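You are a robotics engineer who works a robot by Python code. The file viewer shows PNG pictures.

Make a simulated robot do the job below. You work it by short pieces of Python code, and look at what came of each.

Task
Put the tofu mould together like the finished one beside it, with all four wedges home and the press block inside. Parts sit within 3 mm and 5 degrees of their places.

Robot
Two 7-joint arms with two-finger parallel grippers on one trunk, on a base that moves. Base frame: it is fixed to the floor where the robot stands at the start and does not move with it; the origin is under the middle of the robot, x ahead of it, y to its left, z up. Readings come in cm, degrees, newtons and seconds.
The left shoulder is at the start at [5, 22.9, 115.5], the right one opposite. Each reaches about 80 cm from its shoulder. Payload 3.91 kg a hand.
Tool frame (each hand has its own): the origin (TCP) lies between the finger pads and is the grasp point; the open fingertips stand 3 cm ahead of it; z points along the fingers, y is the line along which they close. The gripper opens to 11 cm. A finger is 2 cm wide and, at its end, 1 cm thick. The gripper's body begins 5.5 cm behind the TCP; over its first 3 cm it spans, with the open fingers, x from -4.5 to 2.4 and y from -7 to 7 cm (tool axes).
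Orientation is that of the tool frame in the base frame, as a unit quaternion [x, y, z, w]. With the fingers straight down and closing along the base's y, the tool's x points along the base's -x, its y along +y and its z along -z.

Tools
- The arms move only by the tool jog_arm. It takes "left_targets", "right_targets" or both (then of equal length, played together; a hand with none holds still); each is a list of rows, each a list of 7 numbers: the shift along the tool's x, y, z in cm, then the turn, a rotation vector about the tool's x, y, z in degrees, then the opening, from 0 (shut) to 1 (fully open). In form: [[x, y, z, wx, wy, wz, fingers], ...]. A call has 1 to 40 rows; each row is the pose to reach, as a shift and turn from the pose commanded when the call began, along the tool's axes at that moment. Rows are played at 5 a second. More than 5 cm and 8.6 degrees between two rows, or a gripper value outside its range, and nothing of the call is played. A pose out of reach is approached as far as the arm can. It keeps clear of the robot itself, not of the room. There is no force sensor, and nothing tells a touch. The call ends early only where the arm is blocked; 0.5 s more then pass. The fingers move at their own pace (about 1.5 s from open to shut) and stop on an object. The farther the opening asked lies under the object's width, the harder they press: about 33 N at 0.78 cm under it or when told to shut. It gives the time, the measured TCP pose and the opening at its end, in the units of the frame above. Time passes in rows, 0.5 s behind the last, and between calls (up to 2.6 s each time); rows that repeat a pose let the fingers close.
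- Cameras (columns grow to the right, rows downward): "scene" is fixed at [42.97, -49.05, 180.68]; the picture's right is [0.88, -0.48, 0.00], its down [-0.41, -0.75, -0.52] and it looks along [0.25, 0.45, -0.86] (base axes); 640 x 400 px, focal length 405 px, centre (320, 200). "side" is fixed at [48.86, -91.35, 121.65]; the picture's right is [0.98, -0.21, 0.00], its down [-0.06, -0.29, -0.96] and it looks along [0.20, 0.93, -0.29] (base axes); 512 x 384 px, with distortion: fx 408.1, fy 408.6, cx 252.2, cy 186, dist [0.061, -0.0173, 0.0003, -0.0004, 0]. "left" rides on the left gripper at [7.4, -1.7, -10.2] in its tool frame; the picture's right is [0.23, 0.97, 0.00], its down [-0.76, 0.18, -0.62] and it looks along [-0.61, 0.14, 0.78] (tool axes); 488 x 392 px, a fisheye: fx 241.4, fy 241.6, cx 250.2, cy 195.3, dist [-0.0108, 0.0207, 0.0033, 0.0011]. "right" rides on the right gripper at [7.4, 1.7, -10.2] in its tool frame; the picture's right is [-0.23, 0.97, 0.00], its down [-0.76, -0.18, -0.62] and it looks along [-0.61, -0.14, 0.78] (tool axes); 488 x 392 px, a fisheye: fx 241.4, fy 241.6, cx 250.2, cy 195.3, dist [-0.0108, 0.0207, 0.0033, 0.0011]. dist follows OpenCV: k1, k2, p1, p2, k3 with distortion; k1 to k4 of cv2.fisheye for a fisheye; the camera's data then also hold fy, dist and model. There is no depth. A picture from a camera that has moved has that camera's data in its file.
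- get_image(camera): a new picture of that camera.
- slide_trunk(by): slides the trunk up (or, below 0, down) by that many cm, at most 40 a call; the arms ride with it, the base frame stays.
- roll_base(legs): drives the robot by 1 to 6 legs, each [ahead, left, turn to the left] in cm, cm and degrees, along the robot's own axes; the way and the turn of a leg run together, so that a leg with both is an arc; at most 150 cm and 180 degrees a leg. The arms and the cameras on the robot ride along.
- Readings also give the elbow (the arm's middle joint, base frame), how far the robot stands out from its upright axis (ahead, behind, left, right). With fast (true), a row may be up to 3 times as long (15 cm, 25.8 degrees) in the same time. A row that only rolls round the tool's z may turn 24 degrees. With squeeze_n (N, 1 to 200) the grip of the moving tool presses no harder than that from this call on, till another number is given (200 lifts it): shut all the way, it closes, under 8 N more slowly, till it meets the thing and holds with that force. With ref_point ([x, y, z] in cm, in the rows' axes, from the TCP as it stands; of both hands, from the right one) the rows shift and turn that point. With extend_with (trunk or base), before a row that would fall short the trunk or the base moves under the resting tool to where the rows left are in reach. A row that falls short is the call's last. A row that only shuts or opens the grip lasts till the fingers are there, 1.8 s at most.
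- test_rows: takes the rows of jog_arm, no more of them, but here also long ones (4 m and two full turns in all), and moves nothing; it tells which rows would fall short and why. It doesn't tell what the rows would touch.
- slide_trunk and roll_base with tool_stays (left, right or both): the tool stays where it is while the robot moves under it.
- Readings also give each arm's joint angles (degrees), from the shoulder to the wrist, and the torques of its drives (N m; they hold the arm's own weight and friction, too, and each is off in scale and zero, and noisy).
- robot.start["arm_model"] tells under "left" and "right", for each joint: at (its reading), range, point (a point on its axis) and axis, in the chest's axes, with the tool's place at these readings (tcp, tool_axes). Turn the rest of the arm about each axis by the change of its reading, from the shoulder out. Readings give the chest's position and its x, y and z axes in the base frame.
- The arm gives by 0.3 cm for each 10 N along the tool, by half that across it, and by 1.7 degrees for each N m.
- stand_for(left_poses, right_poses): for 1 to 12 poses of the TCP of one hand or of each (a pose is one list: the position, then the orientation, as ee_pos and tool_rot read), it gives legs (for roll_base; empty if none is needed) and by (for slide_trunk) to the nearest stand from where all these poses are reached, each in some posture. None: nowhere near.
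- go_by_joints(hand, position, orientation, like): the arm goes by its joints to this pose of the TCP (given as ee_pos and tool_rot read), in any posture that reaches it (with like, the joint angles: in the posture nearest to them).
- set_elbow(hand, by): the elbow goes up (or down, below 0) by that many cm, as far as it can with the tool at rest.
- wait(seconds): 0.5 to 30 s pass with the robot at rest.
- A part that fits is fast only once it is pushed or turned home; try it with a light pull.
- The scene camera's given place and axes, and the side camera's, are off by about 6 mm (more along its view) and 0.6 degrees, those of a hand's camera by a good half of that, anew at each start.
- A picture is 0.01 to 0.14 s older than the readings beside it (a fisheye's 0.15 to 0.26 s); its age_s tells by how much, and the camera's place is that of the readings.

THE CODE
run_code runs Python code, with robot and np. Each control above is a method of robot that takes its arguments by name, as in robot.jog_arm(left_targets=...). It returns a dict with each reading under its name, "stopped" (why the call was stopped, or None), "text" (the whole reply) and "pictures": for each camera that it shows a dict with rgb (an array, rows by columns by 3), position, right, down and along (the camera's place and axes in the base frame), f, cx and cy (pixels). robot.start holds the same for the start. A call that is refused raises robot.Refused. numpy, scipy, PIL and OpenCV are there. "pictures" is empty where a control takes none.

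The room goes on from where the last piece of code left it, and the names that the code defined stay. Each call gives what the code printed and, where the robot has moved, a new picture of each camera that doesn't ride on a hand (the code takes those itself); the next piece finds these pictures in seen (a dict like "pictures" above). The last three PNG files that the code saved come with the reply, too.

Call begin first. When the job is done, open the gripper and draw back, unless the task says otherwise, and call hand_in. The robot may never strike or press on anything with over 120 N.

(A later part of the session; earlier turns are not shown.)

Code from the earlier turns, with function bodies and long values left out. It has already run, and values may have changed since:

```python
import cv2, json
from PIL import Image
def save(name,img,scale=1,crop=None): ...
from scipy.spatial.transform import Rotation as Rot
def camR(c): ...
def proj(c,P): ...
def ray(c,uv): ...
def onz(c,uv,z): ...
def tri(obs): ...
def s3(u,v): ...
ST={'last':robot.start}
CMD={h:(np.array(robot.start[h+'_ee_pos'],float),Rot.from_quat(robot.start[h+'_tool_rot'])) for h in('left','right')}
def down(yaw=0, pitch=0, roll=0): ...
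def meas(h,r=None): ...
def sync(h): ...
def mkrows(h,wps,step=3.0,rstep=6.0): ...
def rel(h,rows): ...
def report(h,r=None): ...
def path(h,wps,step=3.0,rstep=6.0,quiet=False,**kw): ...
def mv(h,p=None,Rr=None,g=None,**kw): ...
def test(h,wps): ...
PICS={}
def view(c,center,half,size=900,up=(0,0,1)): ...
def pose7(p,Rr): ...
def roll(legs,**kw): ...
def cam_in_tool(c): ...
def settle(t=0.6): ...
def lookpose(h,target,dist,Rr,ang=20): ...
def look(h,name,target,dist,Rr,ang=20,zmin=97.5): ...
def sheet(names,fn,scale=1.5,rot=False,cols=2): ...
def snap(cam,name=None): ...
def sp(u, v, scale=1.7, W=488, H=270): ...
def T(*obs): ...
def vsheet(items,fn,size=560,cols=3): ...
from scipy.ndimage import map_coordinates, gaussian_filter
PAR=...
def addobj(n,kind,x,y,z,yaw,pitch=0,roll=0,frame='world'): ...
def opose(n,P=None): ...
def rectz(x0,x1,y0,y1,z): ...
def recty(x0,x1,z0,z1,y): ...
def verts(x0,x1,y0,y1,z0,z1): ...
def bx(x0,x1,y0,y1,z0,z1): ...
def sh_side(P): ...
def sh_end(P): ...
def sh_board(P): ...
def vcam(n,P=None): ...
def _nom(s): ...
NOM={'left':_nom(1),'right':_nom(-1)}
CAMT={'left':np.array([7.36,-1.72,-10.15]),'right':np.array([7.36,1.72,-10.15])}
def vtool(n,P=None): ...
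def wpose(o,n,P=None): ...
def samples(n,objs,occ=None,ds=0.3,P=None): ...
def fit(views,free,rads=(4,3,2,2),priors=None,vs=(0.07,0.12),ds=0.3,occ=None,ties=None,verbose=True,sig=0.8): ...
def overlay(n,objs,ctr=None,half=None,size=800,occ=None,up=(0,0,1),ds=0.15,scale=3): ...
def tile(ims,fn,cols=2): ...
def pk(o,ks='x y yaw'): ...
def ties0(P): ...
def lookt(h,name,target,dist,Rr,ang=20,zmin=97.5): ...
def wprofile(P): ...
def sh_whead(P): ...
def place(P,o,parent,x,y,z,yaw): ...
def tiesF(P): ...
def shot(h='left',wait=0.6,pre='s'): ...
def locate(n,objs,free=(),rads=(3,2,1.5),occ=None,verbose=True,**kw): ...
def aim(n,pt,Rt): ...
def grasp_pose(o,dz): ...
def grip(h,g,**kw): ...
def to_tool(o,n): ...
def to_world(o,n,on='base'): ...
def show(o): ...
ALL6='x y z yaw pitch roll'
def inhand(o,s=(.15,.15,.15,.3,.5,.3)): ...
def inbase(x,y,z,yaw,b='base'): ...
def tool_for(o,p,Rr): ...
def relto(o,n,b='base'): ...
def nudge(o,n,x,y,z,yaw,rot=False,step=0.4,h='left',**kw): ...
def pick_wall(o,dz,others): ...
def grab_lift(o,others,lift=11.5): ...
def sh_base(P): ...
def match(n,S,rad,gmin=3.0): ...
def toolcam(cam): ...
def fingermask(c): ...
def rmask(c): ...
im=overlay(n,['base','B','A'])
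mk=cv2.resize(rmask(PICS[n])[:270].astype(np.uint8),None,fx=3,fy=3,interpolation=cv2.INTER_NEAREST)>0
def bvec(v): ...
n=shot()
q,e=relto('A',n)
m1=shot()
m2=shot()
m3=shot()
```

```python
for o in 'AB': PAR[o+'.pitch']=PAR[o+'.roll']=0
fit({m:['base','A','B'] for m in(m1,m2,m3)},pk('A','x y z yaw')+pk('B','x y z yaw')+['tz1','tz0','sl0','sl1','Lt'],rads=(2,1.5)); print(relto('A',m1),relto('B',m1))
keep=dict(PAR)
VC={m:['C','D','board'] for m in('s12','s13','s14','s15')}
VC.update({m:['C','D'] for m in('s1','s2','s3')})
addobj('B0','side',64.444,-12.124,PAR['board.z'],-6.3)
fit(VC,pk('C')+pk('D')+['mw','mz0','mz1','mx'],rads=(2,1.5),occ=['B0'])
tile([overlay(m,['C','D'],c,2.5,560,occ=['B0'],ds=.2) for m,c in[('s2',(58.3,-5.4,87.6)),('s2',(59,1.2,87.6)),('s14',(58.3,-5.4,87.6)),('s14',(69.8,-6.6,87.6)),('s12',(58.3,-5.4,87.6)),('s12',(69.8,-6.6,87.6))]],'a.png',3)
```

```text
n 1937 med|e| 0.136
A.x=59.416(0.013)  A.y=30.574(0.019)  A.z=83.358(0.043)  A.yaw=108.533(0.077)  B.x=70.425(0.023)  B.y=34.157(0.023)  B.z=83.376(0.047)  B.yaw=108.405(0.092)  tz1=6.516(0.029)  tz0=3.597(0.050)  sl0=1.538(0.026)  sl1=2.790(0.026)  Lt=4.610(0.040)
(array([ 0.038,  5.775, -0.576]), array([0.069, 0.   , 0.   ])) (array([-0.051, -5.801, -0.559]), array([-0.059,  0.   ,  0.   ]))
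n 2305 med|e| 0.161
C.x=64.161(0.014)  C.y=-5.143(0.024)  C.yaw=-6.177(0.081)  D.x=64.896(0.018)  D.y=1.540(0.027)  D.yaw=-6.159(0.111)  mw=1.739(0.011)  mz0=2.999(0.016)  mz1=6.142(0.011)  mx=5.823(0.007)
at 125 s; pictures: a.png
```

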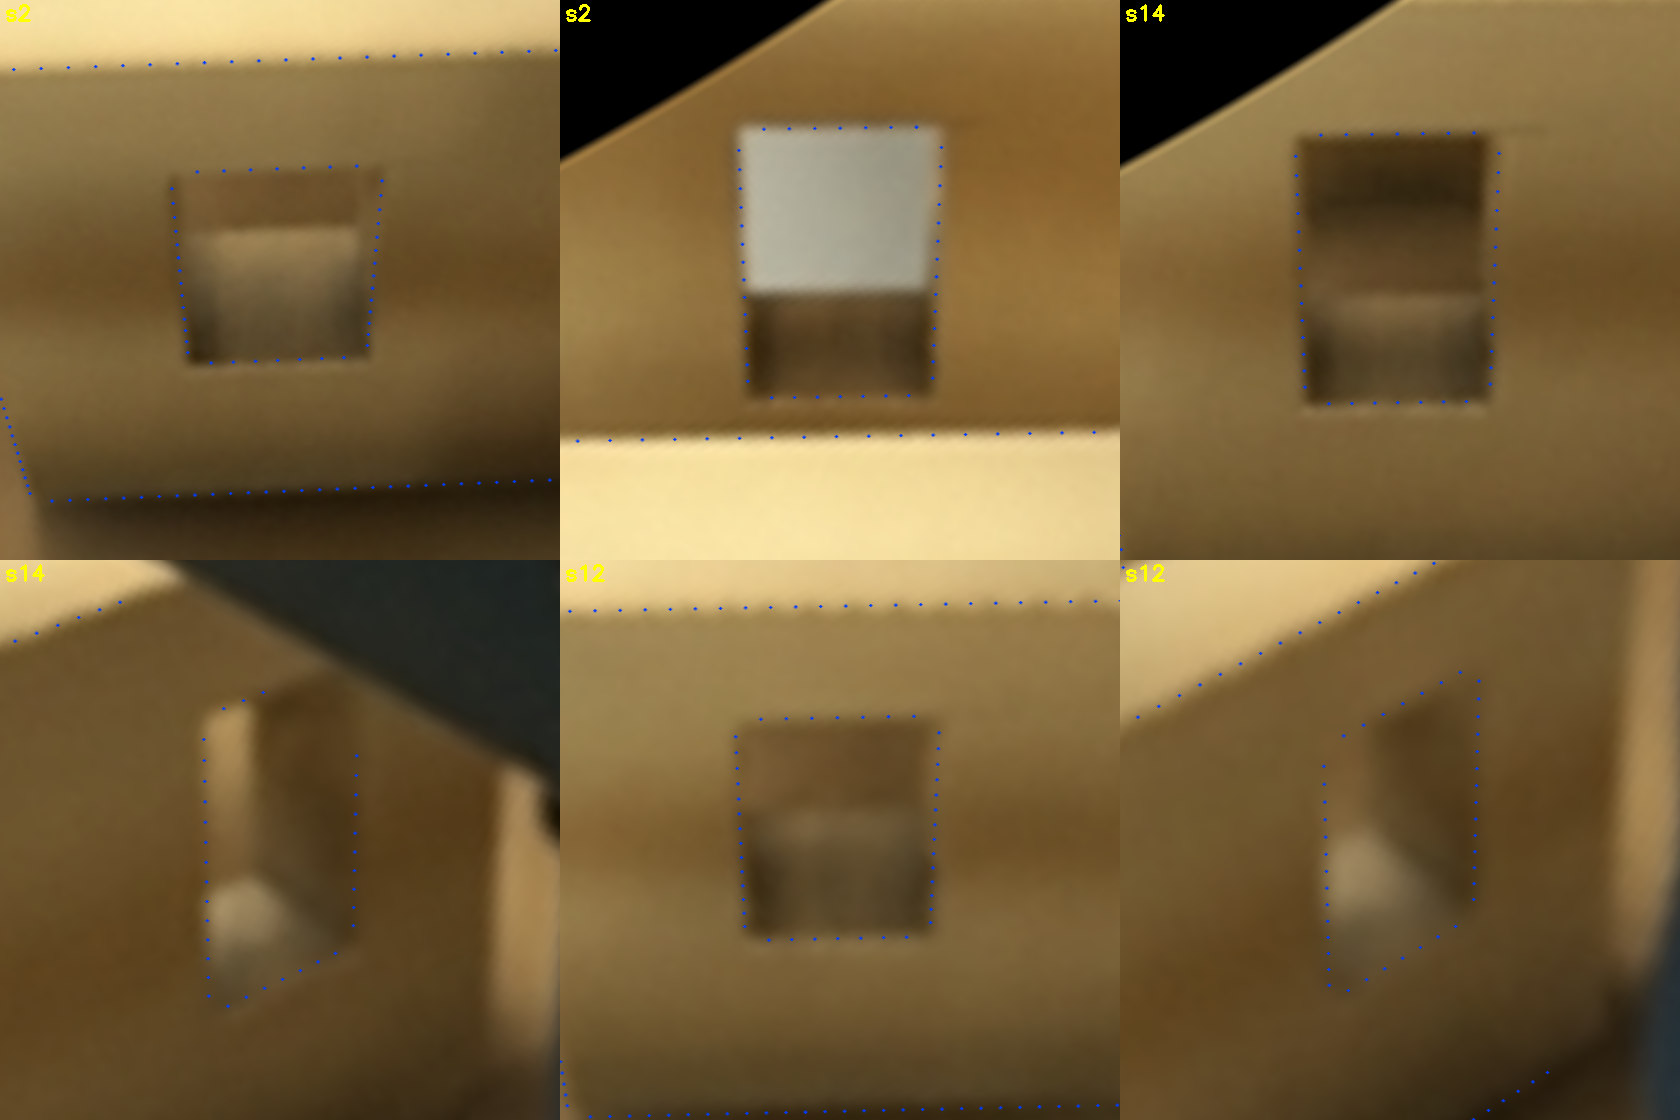

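```python
PAR.update(mx=5.8,mz0=2.96,mz1=6.11,mw=1.75,tz0=3.52,tz1=6.5,Lt=4.64)
def ortho(n,z,x0,x1,y0,y1,res=12,grid=5):
    v=vcam(n); xs=np.arange(x1,x0,-1/res); ys=np.arange(y1,y0,-1/res); Y,X=np.meshgrid(ys,xs)
    m=proj(v,np.stack([X.ravel(),Y.ravel(),np.full(X.size,z)],1)).astype(np.float32)
    im=cv2.remap(v['rgb'],m[:,0].reshape(X.shape),m[:,1].reshape(X.shape),cv2.INTER_CUBIC)
    for x in np.arange(np.ceil(x0/grid)*grid,x1,grid):
        r=int((x1-x)*res); cv2.line(im,(0,r),(im.shape[1],r),(0,160,255),1); cv2.putText(im,f'{x:g}',(2,r-2),0,.45,(255,0,0),1)
    for y in np.arange(np.ceil(y0/grid)*grid,y1,grid):
        c=int((y1-y)*res); cv2.line(im,(c,0),(c,im.shape[0]),(0,160,255),1); cv2.putText(im,f'{y:g}',(c+2,12),0,.45,(255,0,0),1)
    return im
tile([ortho(m,82.05,42,100,35,65) for m in('B1','B5','s23','s24')],'a.png',4)
```

```text
at 125 s; pictures: a.png
```

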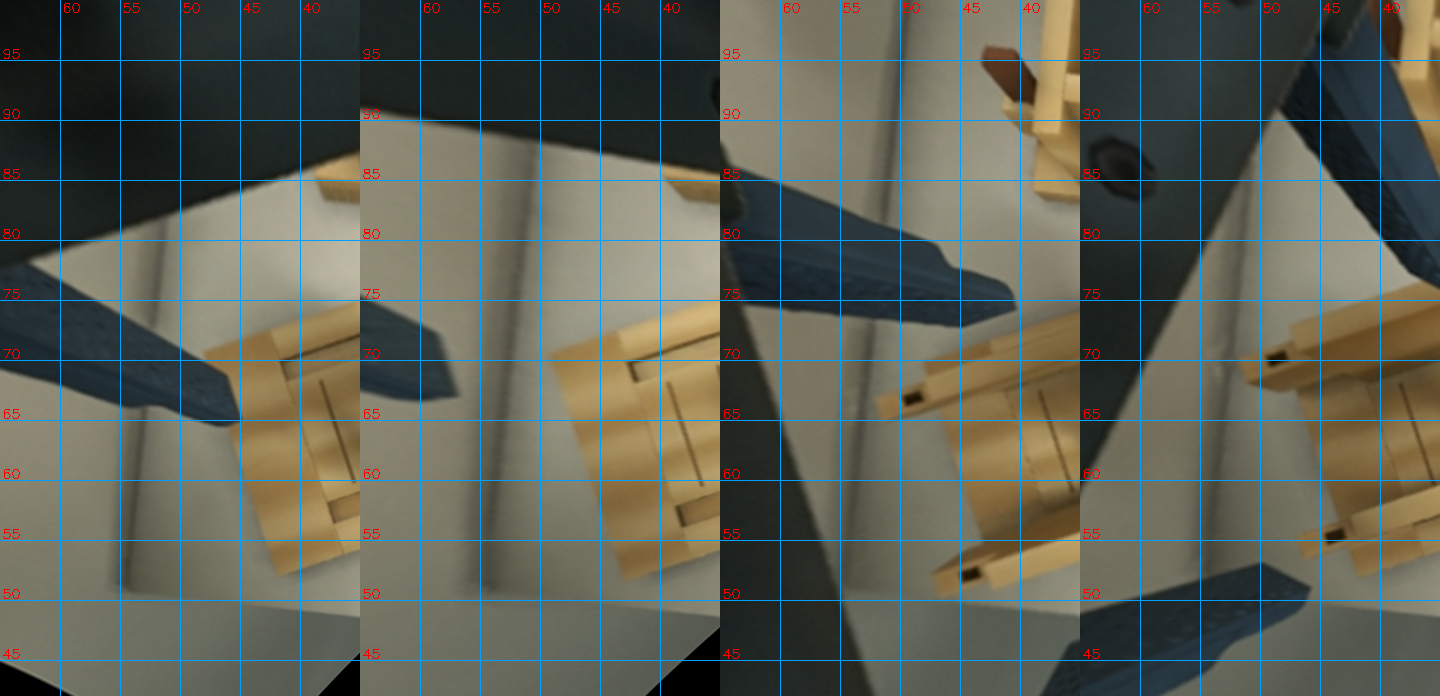

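```python
def approach_wall(o,dz,others,off=0,via=((64,12,102),down(5))):
    p,Rr=opose(o); gp=p+Rr.apply([off,0,dz]); gR=down(PAR[o+'.yaw'])
    path('left',[(via[0],via[1],0.42),(gp+[0,0,12],gR),(gp+[0,0,6],gR)])
    mv('left',gp+[0,0,4.6],gR,step=.7,quiet=True)
    n=shot(); locate(n,others+[o])
    pc,Rc=aim(n,gp,gR); mv('left',pc,Rc,step=1.2)
    n=shot(); p,Rr=locate(n,others+[o]); print('to goal',p-gp,np.degrees((Rr*gR.inv()).as_rotvec()))
    if np.abs(p-gp)[:2].max()>.09:
        mv('left',CMD['left'][0]+(gp-p)*.6); n=shot(); p,Rr=locate(n,others+[o]); print('to goal',p-gp,np.degrees((Rr*gR.inv()).as_rotvec()))
    assert np.abs(p-gp)[:2].max()<.18 and abs(p[2]-gp[2])<.4
    return n
fit({m:['C','D','board'] for m in('P1','P2','P3','P4','P5','P6','s12','s16')},pk('C')+pk('D'),rads=(2,1.5),occ=lambda n:['B0'] if n[0]=='P' else [])
n=approach_wall('C',6.5,['D','board'],off=-2)
n2=grab_lift('C',['D','board'])
Image.fromarray(overlay(n2,['C','D','board'])).save('a.png')
```

```text
n 5210 med|e| 0.151
C.x=64.166(0.011)  C.y=-5.194(0.011)  C.yaw=-6.259(0.045)  D.x=64.889(0.012)  D.y=1.464(0.010)  D.yaw=-6.169(0.060)
left t 128.6 pos [61.85 -4.96 95.39] err [-0.328  0.016 -0.124] roterr [0.24 0.22 0.3 ] open 4.64 J [80.1, 49.7, -80.2, 107.7, -95.2, 94.4, -104.2] elb [55.73, 24.3, 112.49] stopped None
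n 324 med|e| 0.146

s26 true tcp [62.093 -4.851 94.036] minus cmd [-0.086  0.125 -0.078] [0.23 0.1  0.39]
left t 131.2 pos [62.03 -5.05 89.44] err [-0.234  0.051 -0.152] roterr [ 0.11 -0.01  0.34] open 4.64 J [74.2, 49.1, -83.3, 106.0, -101.5, 87.7, -105.4] elb [55.39, 23.91, 109.98] stopped None
n 307 med|e| 0.221

s27 true tcp [62.166 -4.971 89.483] minus cmd [-0.098  0.13  -0.11 ] [ 0.23 -0.06  0.32]
to goal [-0.012  0.005 -0.031] [ 0.004 -0.16  -0.075]
left t 132.8 pos [62.03 -5.04 89.47] err [-0.234  0.061 -0.122] roterr [ 0.11 -0.01  0.34] open 1.56 J [74.2, 49.1, -83.2, 106.0, -101.5, 87.8, -105.4] elb [55.39, 23.91, 109.98] stopped None
n 165 med|e| 0.277

s28 true tcp [62.157 -5.021 89.539] minus cmd [-0.107  0.08  -0.054] [ 0.25 -0.1   0.23]
C tool [ -1.993   0.047   6.531 179.838  -0.198 179.953]
left t 135.6 pos [ 62.18  -5.07 101.22] err [-0.084  0.031  0.128] roterr [ 0.11 -0.01  0.34] open 1.56 J [86.9, 49.1, -77.7, 106.8, -89.2, 100.1, -104.3] elb [55.99, 23.84, 114.79] stopped None
n 629 med|e| 0.137
C.x=-2.014(0.019)  C.y=0.038(0.017)  C.z=6.569(0.035)  C.yaw=180.049(0.150)  C.pitch=-0.183(0.132)  C.roll=179.856(0.108)
at 136 s; pictures: scene, side, a.png
```

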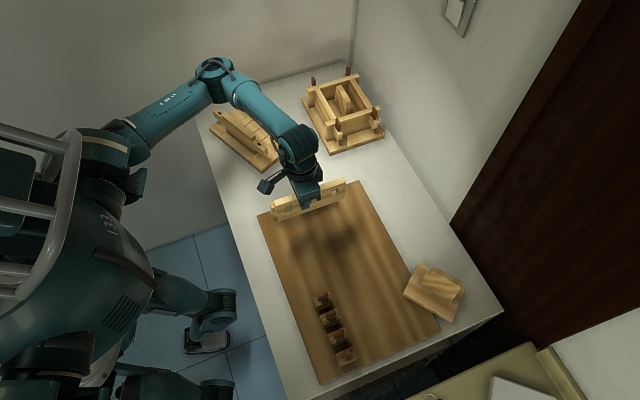

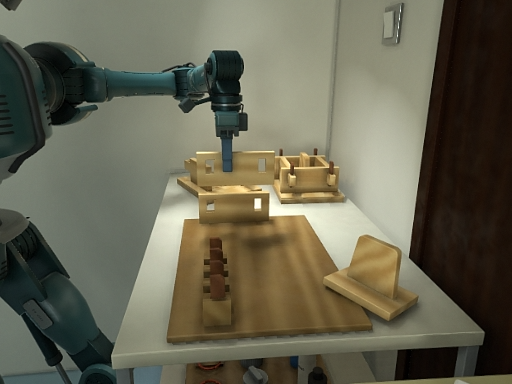

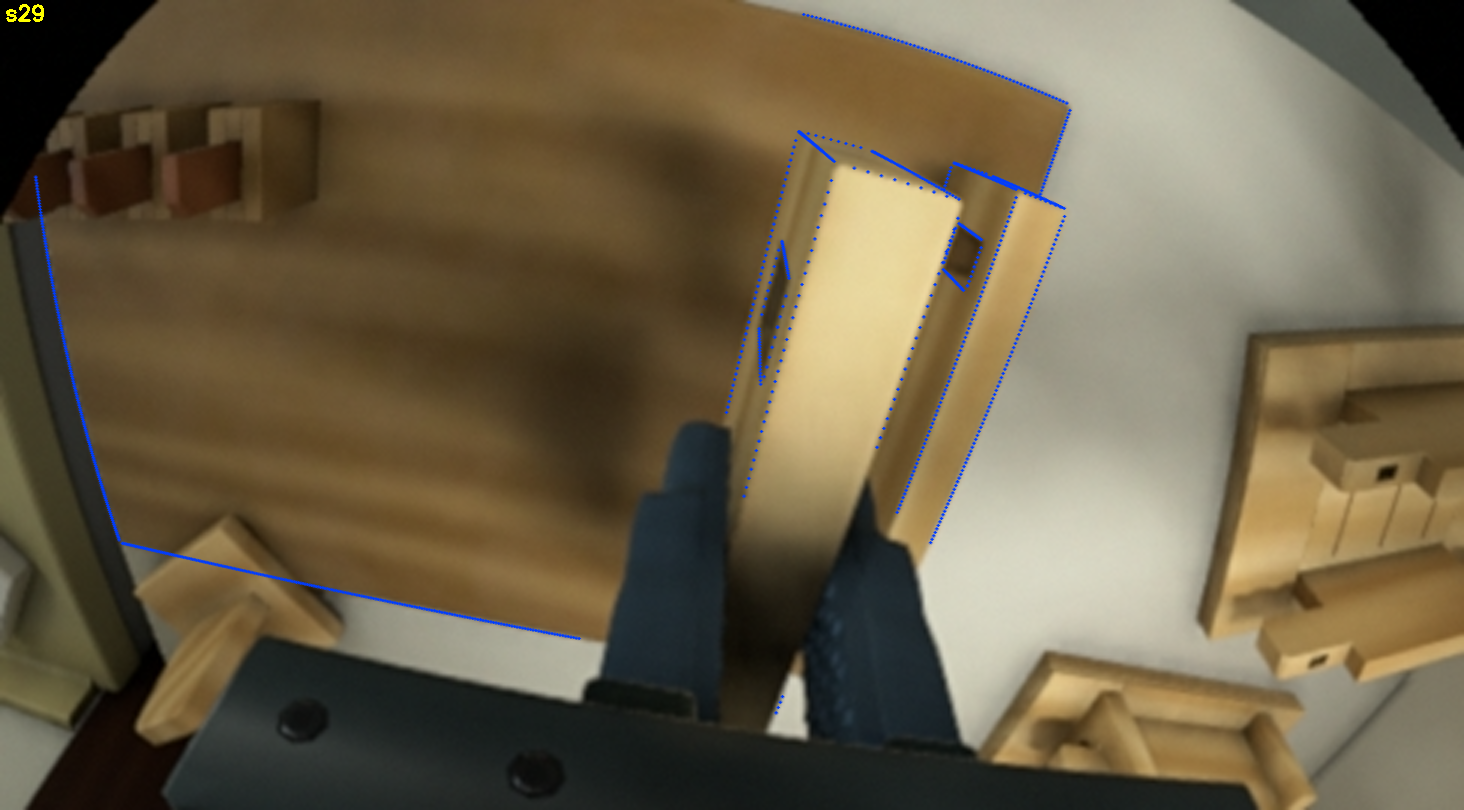

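```python
mould=['base','A','B']
tp,tR=tool_for('C',*inbase(12.5,0,0.5,-90)); print(tp)
test('left',[((62,25,101.5),tR),(tp+[0,0,10],tR),(tp,tR)])
path('left',[((62,25,101.5),tR),(tp+[0,0,10],tR)],step=2,rstep=5)
mv('left',tp+[0,0,7.5],tR,step=1)
n=shot(); locate(n,mould+['C']); print(relto('C',n))
Image.fromarray(overlay(n,mould+['C'])).save('a.png')
```

```text
[59.035 43.526 90.997]
every row is in reach
left t 141.8 pos [ 59.03  43.49 100.99] err [-0.005 -0.036 -0.007] roterr [ 0.26  0.2  -0.1 ] open 1.56 J [86.1, 114.5, -80.7, 94.6, -88.3, 95.8, -156.9] elb [29.0, 43.72, 117.07] stopped None
left t 142.9 pos [58.98 43.59 98.42] err [-0.055  0.064 -0.077] roterr [ 0.26  0.2  -0.1 ] open 1.56 J [85.2, 115.0, -84.8, 94.9, -88.3, 90.8, -157.0] elb [28.98, 43.77, 117.08] stopped None
n 885 med|e| 0.177

s30 true tcp [58.983 43.551 98.422] minus cmd [-0.052  0.025 -0.075] [ 0.19  0.25 -0.12]
(array([12.566,  0.061,  7.919]), array([-90.116,   0.18 ,   0.259]))
at 143 s; pictures: scene, side, a.png
```

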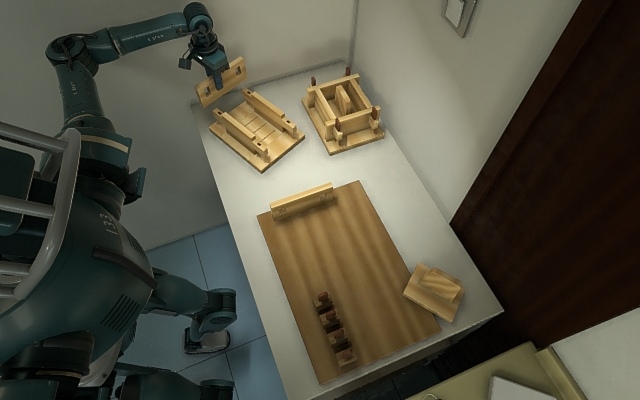

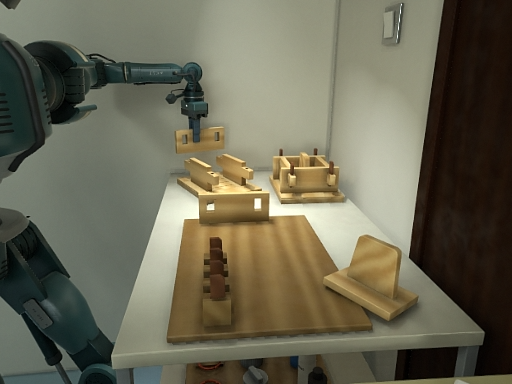

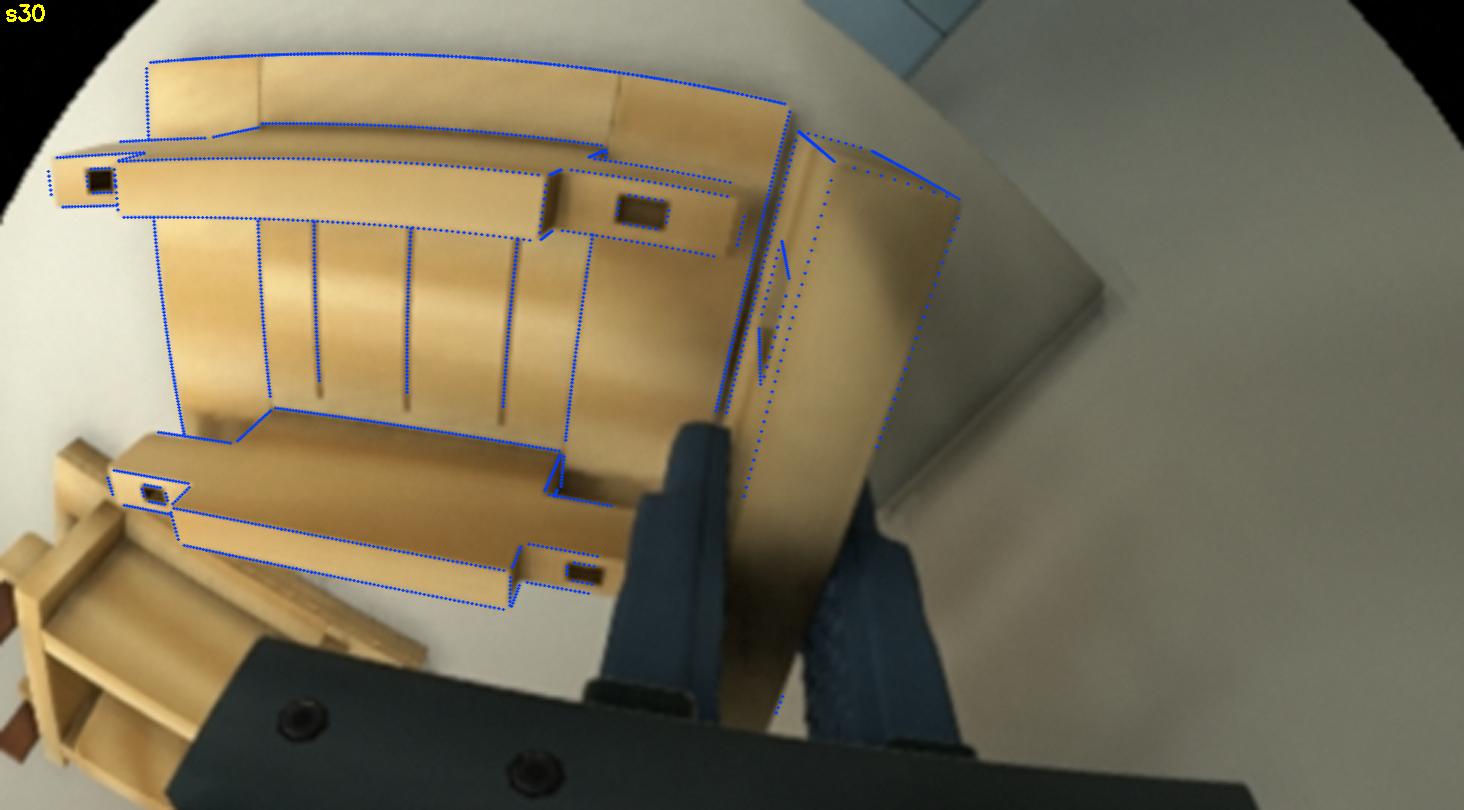

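```python
nudge('C',n,12.45,0,0.6,-90,rot=True,step=1)
n=shot(); locate(n,mould+['C']); print(relto('C',n))
nudge('C',n,12.3,0,0.1,-90,step=.25)
n=shot(); locate(n,mould+['C']); print(relto('C',n)); print(ST['last']['left_joint torques'])
Image.fromarray(overlay(n,mould+['C'])).save('a.png')
```

```text
left t 145.4 pos [58.94 43.4  91.14] err [-0.162 -0.053 -0.032] roterr [ 0.16  0.06 -0.21] open 1.56 J [82.7, 113.9, -95.9, 94.5, -88.2, 77.0, -156.8] elb [29.4, 43.87, 116.66] stopped None
n 621 med|e| 0.191

s31 true tcp [58.998 43.39  91.086] minus cmd [-0.105 -0.063 -0.087] [ 0.06  0.02 -0.25]
(array([12.356,  0.058,  0.595]), array([-90.135,  -0.177,  -0.191]))
left t 146.9 pos [59.11 43.37 90.71] err [-0.065 -0.048  0.033] roterr [ 0.16  0.06 -0.21] open 1.56 J [82.6, 113.5, -96.6, 94.0, -88.1, 76.2, -156.9] elb [29.67, 43.85, 116.98] stopped None
n 605 med|e| 0.195

s32 true tcp [59.093 43.442 90.624] minus cmd [-0.082  0.024 -0.053] [ 0.04  0.   -0.22]
(array([12.373, -0.051,  0.134]), array([-90.104,  -0.191,  -0.222]))
[0.66, 2.33, 5.38, -0.62, 0.03, -0.06, 0.03]
at 147 s; pictures: scene, side, a.png
```

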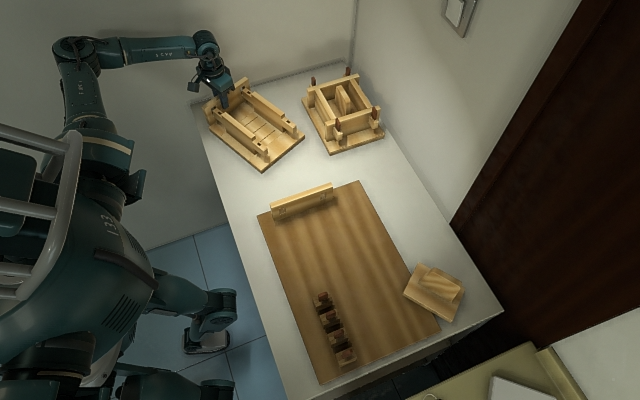

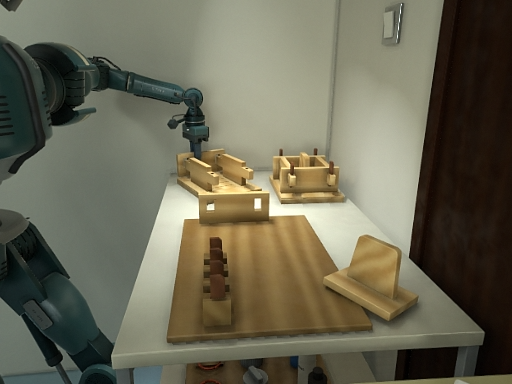

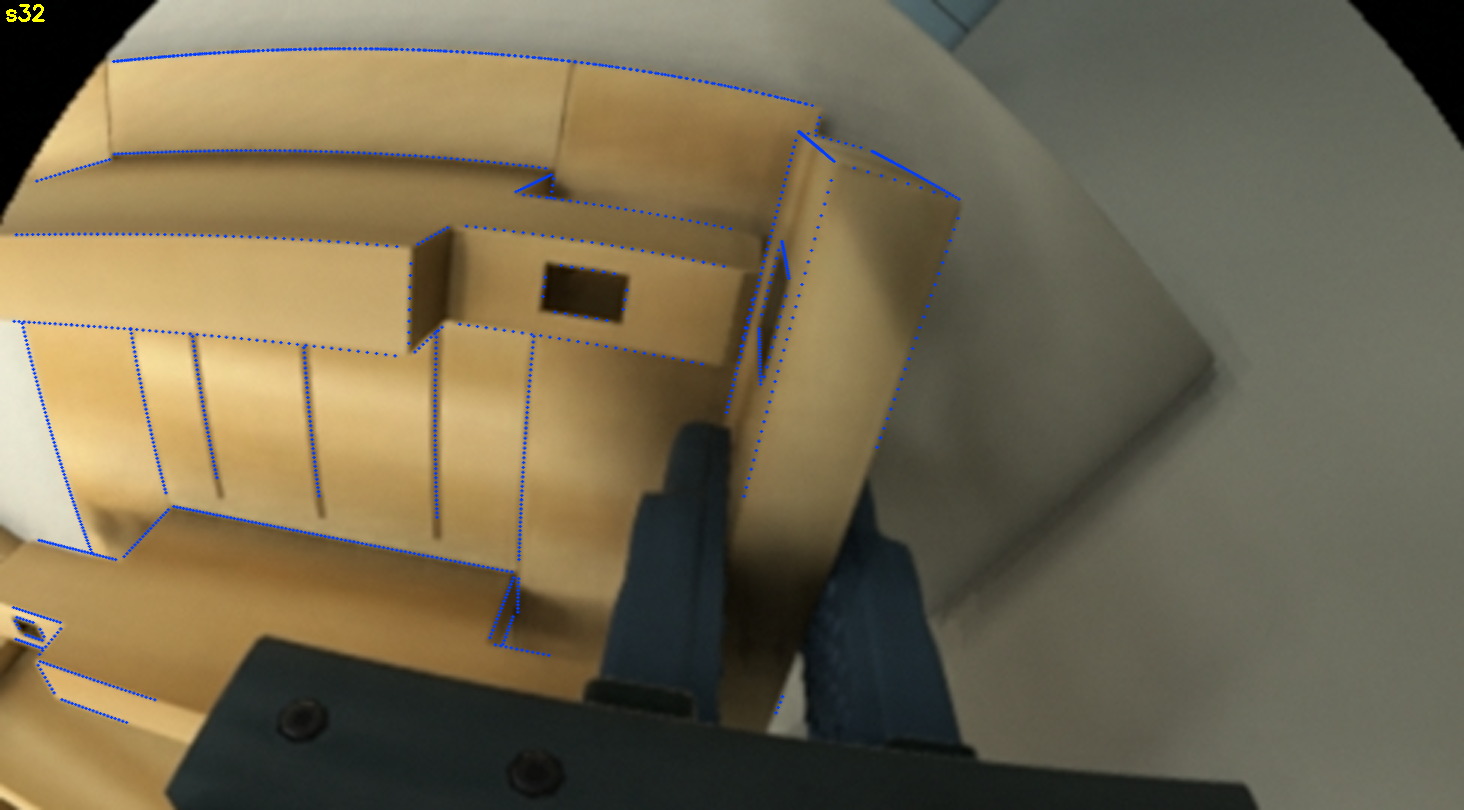

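```python
def chk(o,objs=None,quiet=False):
    n=shot(); locate(n,(objs or mould)+[o],verbose=False); q,e=relto(o,n); p,Rr=vtool(n); c=PICS[n]
    print(n,'at',q,e.round(2),'true-cmd(base axes)',opose('base')[1].inv().apply(p-c['cmd'][0]).round(2),'viewerr',np.array([PAR[n+'@'+k] for k in 'xyzabc']).round(2),'tq',ST['last']['left_joint torques'])
    return n,q,e
mv('left',CMD['left'][0]+bvec([-0.25,0.025,-0.11]),step=.15,quiet=True); n,q,e=chk('C')
mv('left',CMD['left'][0]+bvec([-0.35,-q[1]*.5,-(q[2]-0.0)*.5]),step=.15,quiet=True); n,q,e=chk('C')
mv('left',CMD['left'][0]+bvec([-0.35,-q[1]*.5,0]),step=.15,quiet=True); n,q,e=chk('C')
Image.fromarray(overlay(n,mould+['C'])).save('a.png')
```

```text
s33 at [12.105 -0.039  0.096] [-90.12  -0.2   -0.16] true-cmd(base axes) [0.02 0.06 0.02] viewerr [-0.03  0.05 -0.04  0.   -0.08 -0.09] tq [0.57, 1.81, 5.17, -0.91, 0.02, -0.08, 0.04]
s34 at [11.788  0.059 -0.011] [-90.12  -0.17  -0.2 ] true-cmd(base axes) [ 0.06  0.13 -0.04] viewerr [-0.03  0.09  0.03 -0.01  0.    0.05] tq [0.83, 1.69, 5.07, -1.02, 0.02, -0.07, 0.01]
s35 at [11.39  -0.038 -0.012] [-90.04  -0.23  -0.12] true-cmd(base axes) [ 0.    0.07 -0.04] viewerr [-0.1   0.09 -0.01 -0.01 -0.16  0.04] tq [1.24, 2.08, 5.21, -0.56, 0.06, -0.11, 0.0]
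at 152 s; pictures: scene, side, a.png
```

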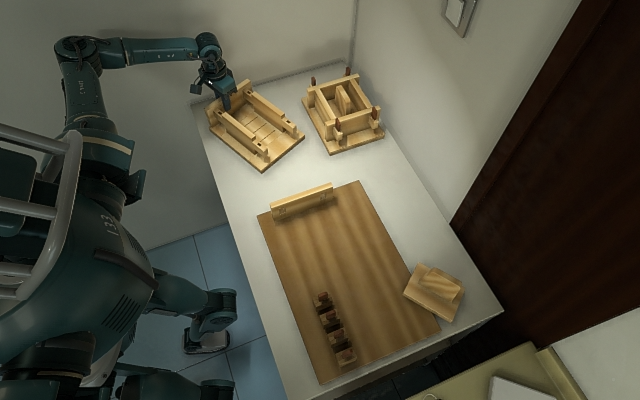

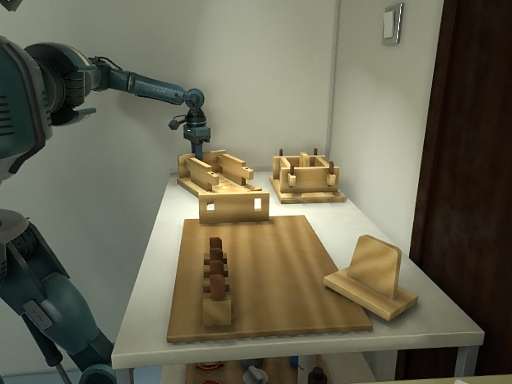

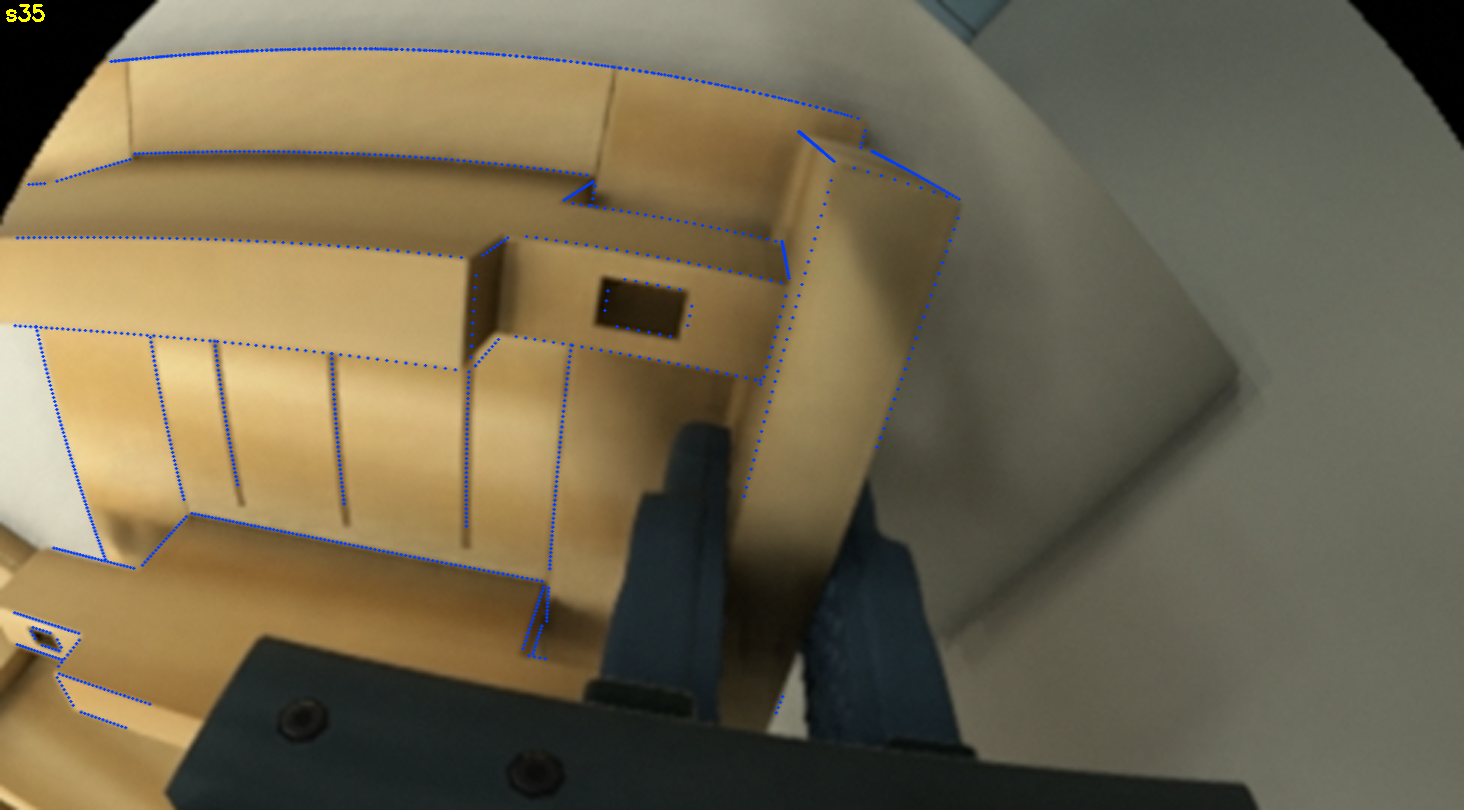

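```python
def local(o,b='base'):
    p,Rr=opose(o); bp,bR=opose(b); return np.r_[bR.inv().apply(p-bp),(bR.inv()*Rr).as_euler('ZYX',degrees=True)].round(2)
def chk(o,objs=None,movable=('A','B'),n=None,s=.08):
    n=n or shot(); fr=sum([pk(m) for m in movable],[]); pri={k:(PAR[k],s if k[-2]=='.' else .2) for k in fr}
    locate(n,(objs or mould)+[o],free=fr,priors=pri,verbose=False,rads=(4,3,2,1.5)); q,e=relto(o,n); p,Rr=vtool(n); c=PICS[n]
    print(n,'at',q,e.round(2),'true-cmd',opose('base')[1].inv().apply(p-c['cmd'][0]).round(2),'verr',np.array([PAR[n+'@'+k] for k in 'xyzabc']).round(2),'tq',ST['last']['left_joint torques'])
    print('    ',*[f'{m}{local(m)[[0,1,3]]}' for m in movable])
    return n,q,e
n,q,e=chk('C',n=n)
mv('left',CMD['left'][0]+bvec([-0.5,0.01,0.01]),step=.2,quiet=True); n,q,e=chk('C')
Image.fromarray(overlay(n,mould+['C'])).save('a.png')
```

```text
s35 at [11.398 -0.051  0.006] [-90.1   -0.08  -0.13] true-cmd [ 0.01  0.04 -0.02] verr [-0.06  0.13  0.04 -0.06 -0.03 -0.01] tq [1.24, 2.08, 5.21, -0.56, 0.06, -0.11, 0.0]
     A[-0.07  5.75 -0.1 ] B[-0.1  -5.85 -0.04]
s36 at [10.902 -0.041  0.02 ] [-90.12  -0.06  -0.13] true-cmd [ 0.02  0.04 -0.01] verr [-0.03  0.04  0.03 -0.07 -0.02  0.01] tq [0.96, 1.89, 5.57, -0.23, 0.03, -0.11, -0.01]
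     A[-0.08  5.75 -0.11] B[-0.12 -5.85 -0.04]
at 153 s; pictures: scene, side, a.png
```

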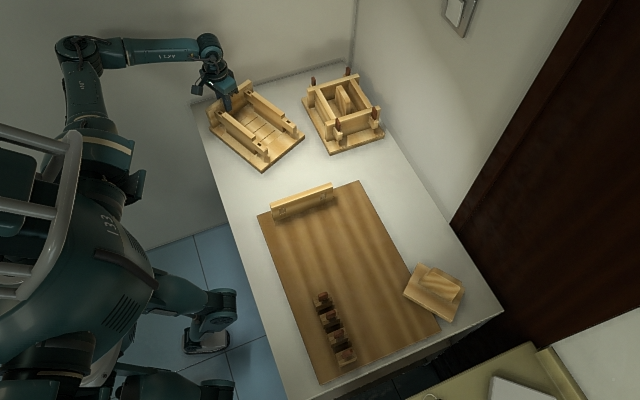

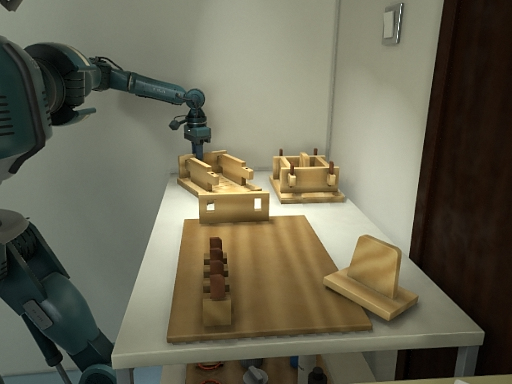

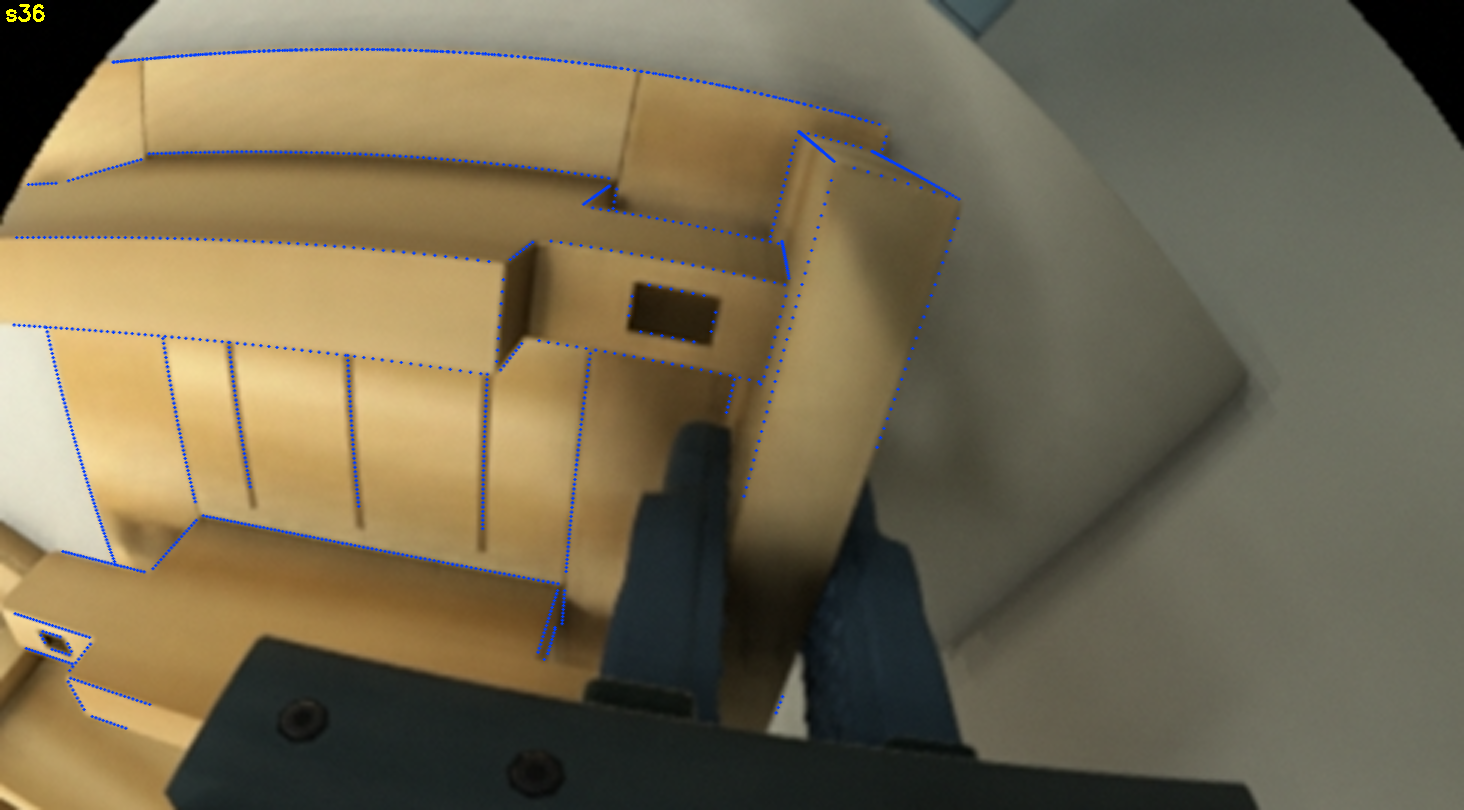

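```python
for tx in(9.8,8.6,7.6):
    mv('left',CMD['left'][0]+bvec([tx-q[0],(-0.04-q[1])*.4,(0.02-q[2])*.4]),step=.3,quiet=True); n,q,e=chk('C')
    if abs(q[0]-tx)>.2: print('lagging'); break
Image.fromarray(overlay(n,mould+['C'])).save('a.png')
```

```text
s37 at [ 9.897  0.007 -0.02 ] [-90.08  -0.06  -0.13] true-cmd [ 0.11  0.09 -0.05] verr [ 0.    0.04  0.   -0.07  0.02 -0.03] tq [0.61, 1.71, 5.5, -0.41, -0.02, -0.1, 0.05]
     A[-0.05  5.76 -0.05] B[-0.11 -5.87 -0.02]
s38 at [8.544 0.042 0.057] [-90.16  -0.11  -0.17] true-cmd [0.07 0.15 0.  ] verr [ 0.04  0.02  0.05 -0.08 -0.07 -0.06] tq [1.51, 2.92, 5.42, -0.59, 0.0, -0.07, -0.01]
     A[-0.07  5.76 -0.04] B[-0.12 -5.84 -0.03]
s39 at [ 7.616 -0.082  0.025] [-90.11  -0.09  -0.19] true-cmd [ 0.08  0.05 -0.01] verr [ 0.    0.02  0.07 -0.08 -0.05 -0.02] tq [1.61, 1.74, 5.83, -0.69, -0.01, -0.12, 0.0]
     A[-0.06  5.76  0.01] B[-0.09 -5.84 -0.04]
at 159 s; pictures: scene, side, a.png
```

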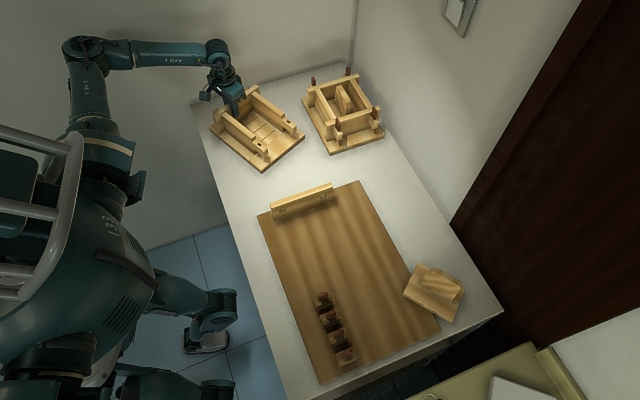

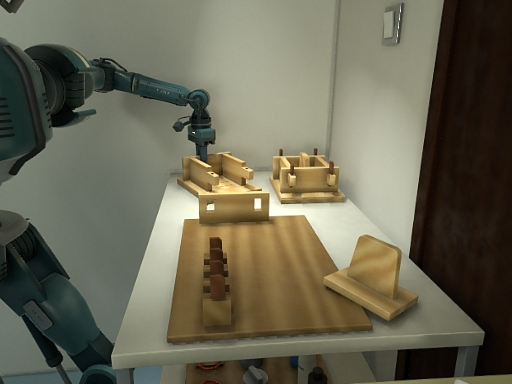

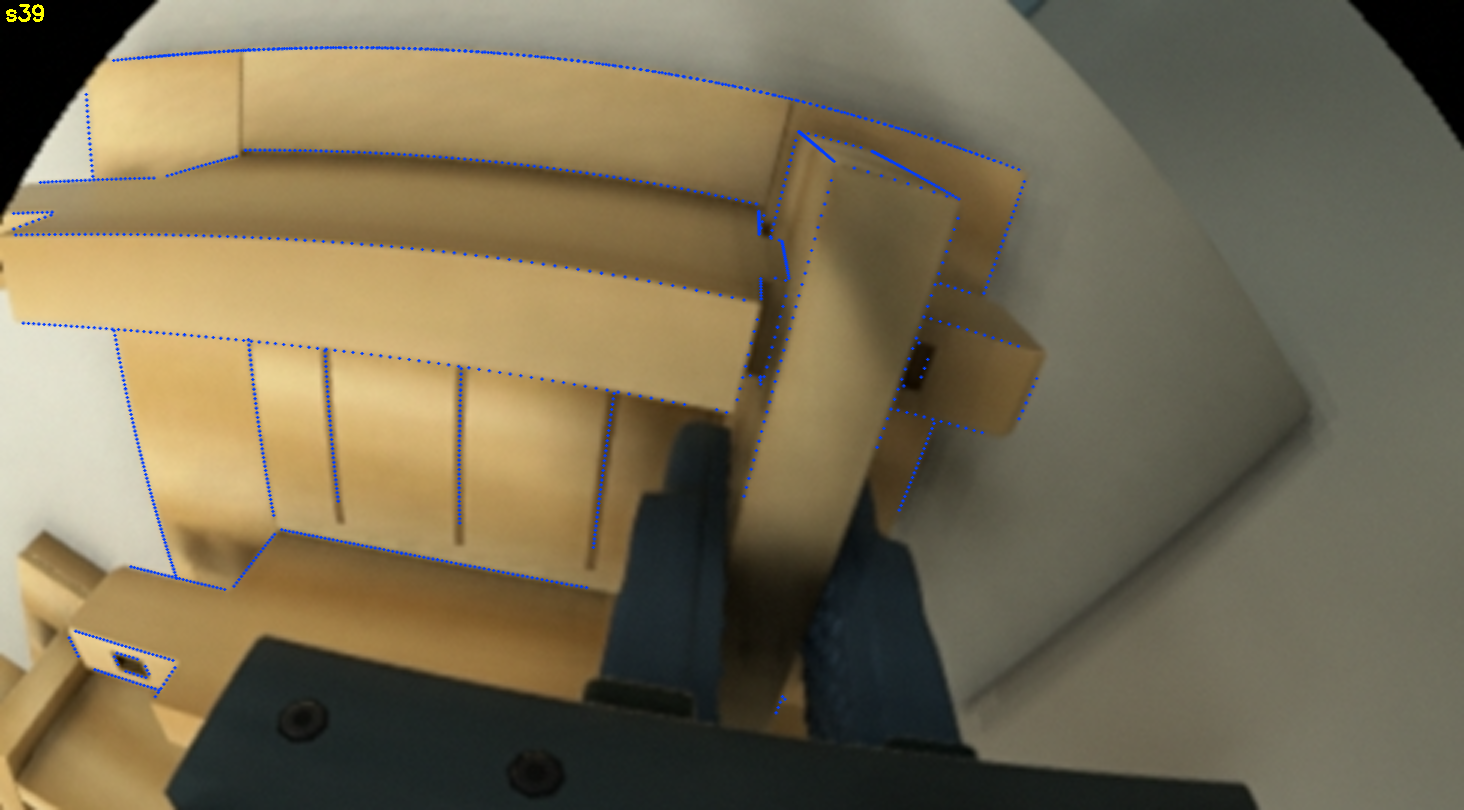

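```python
mv('left',CMD['left'][0]+bvec([-0.5,0.02,0]),step=.17,quiet=True); n,q,e=chk('C')
Image.fromarray(overlay(n,mould+['C'])).save('a.png')
```

```text
s40 at [ 7.258 -0.13  -0.005] [-90.06  -0.1   -0.05] true-cmd [ 0.21 -0.01 -0.04] verr [-0.03  0.02  0.03 -0.08 -0.04  0.02] tq [2.06, 0.98, 5.53, 0.13, 0.29, -0.25, 0.02]
     A[-0.09  5.75 -0.02] B[-0.08 -5.85 -0.05]
at 160 s; pictures: scene, side, a.png
```

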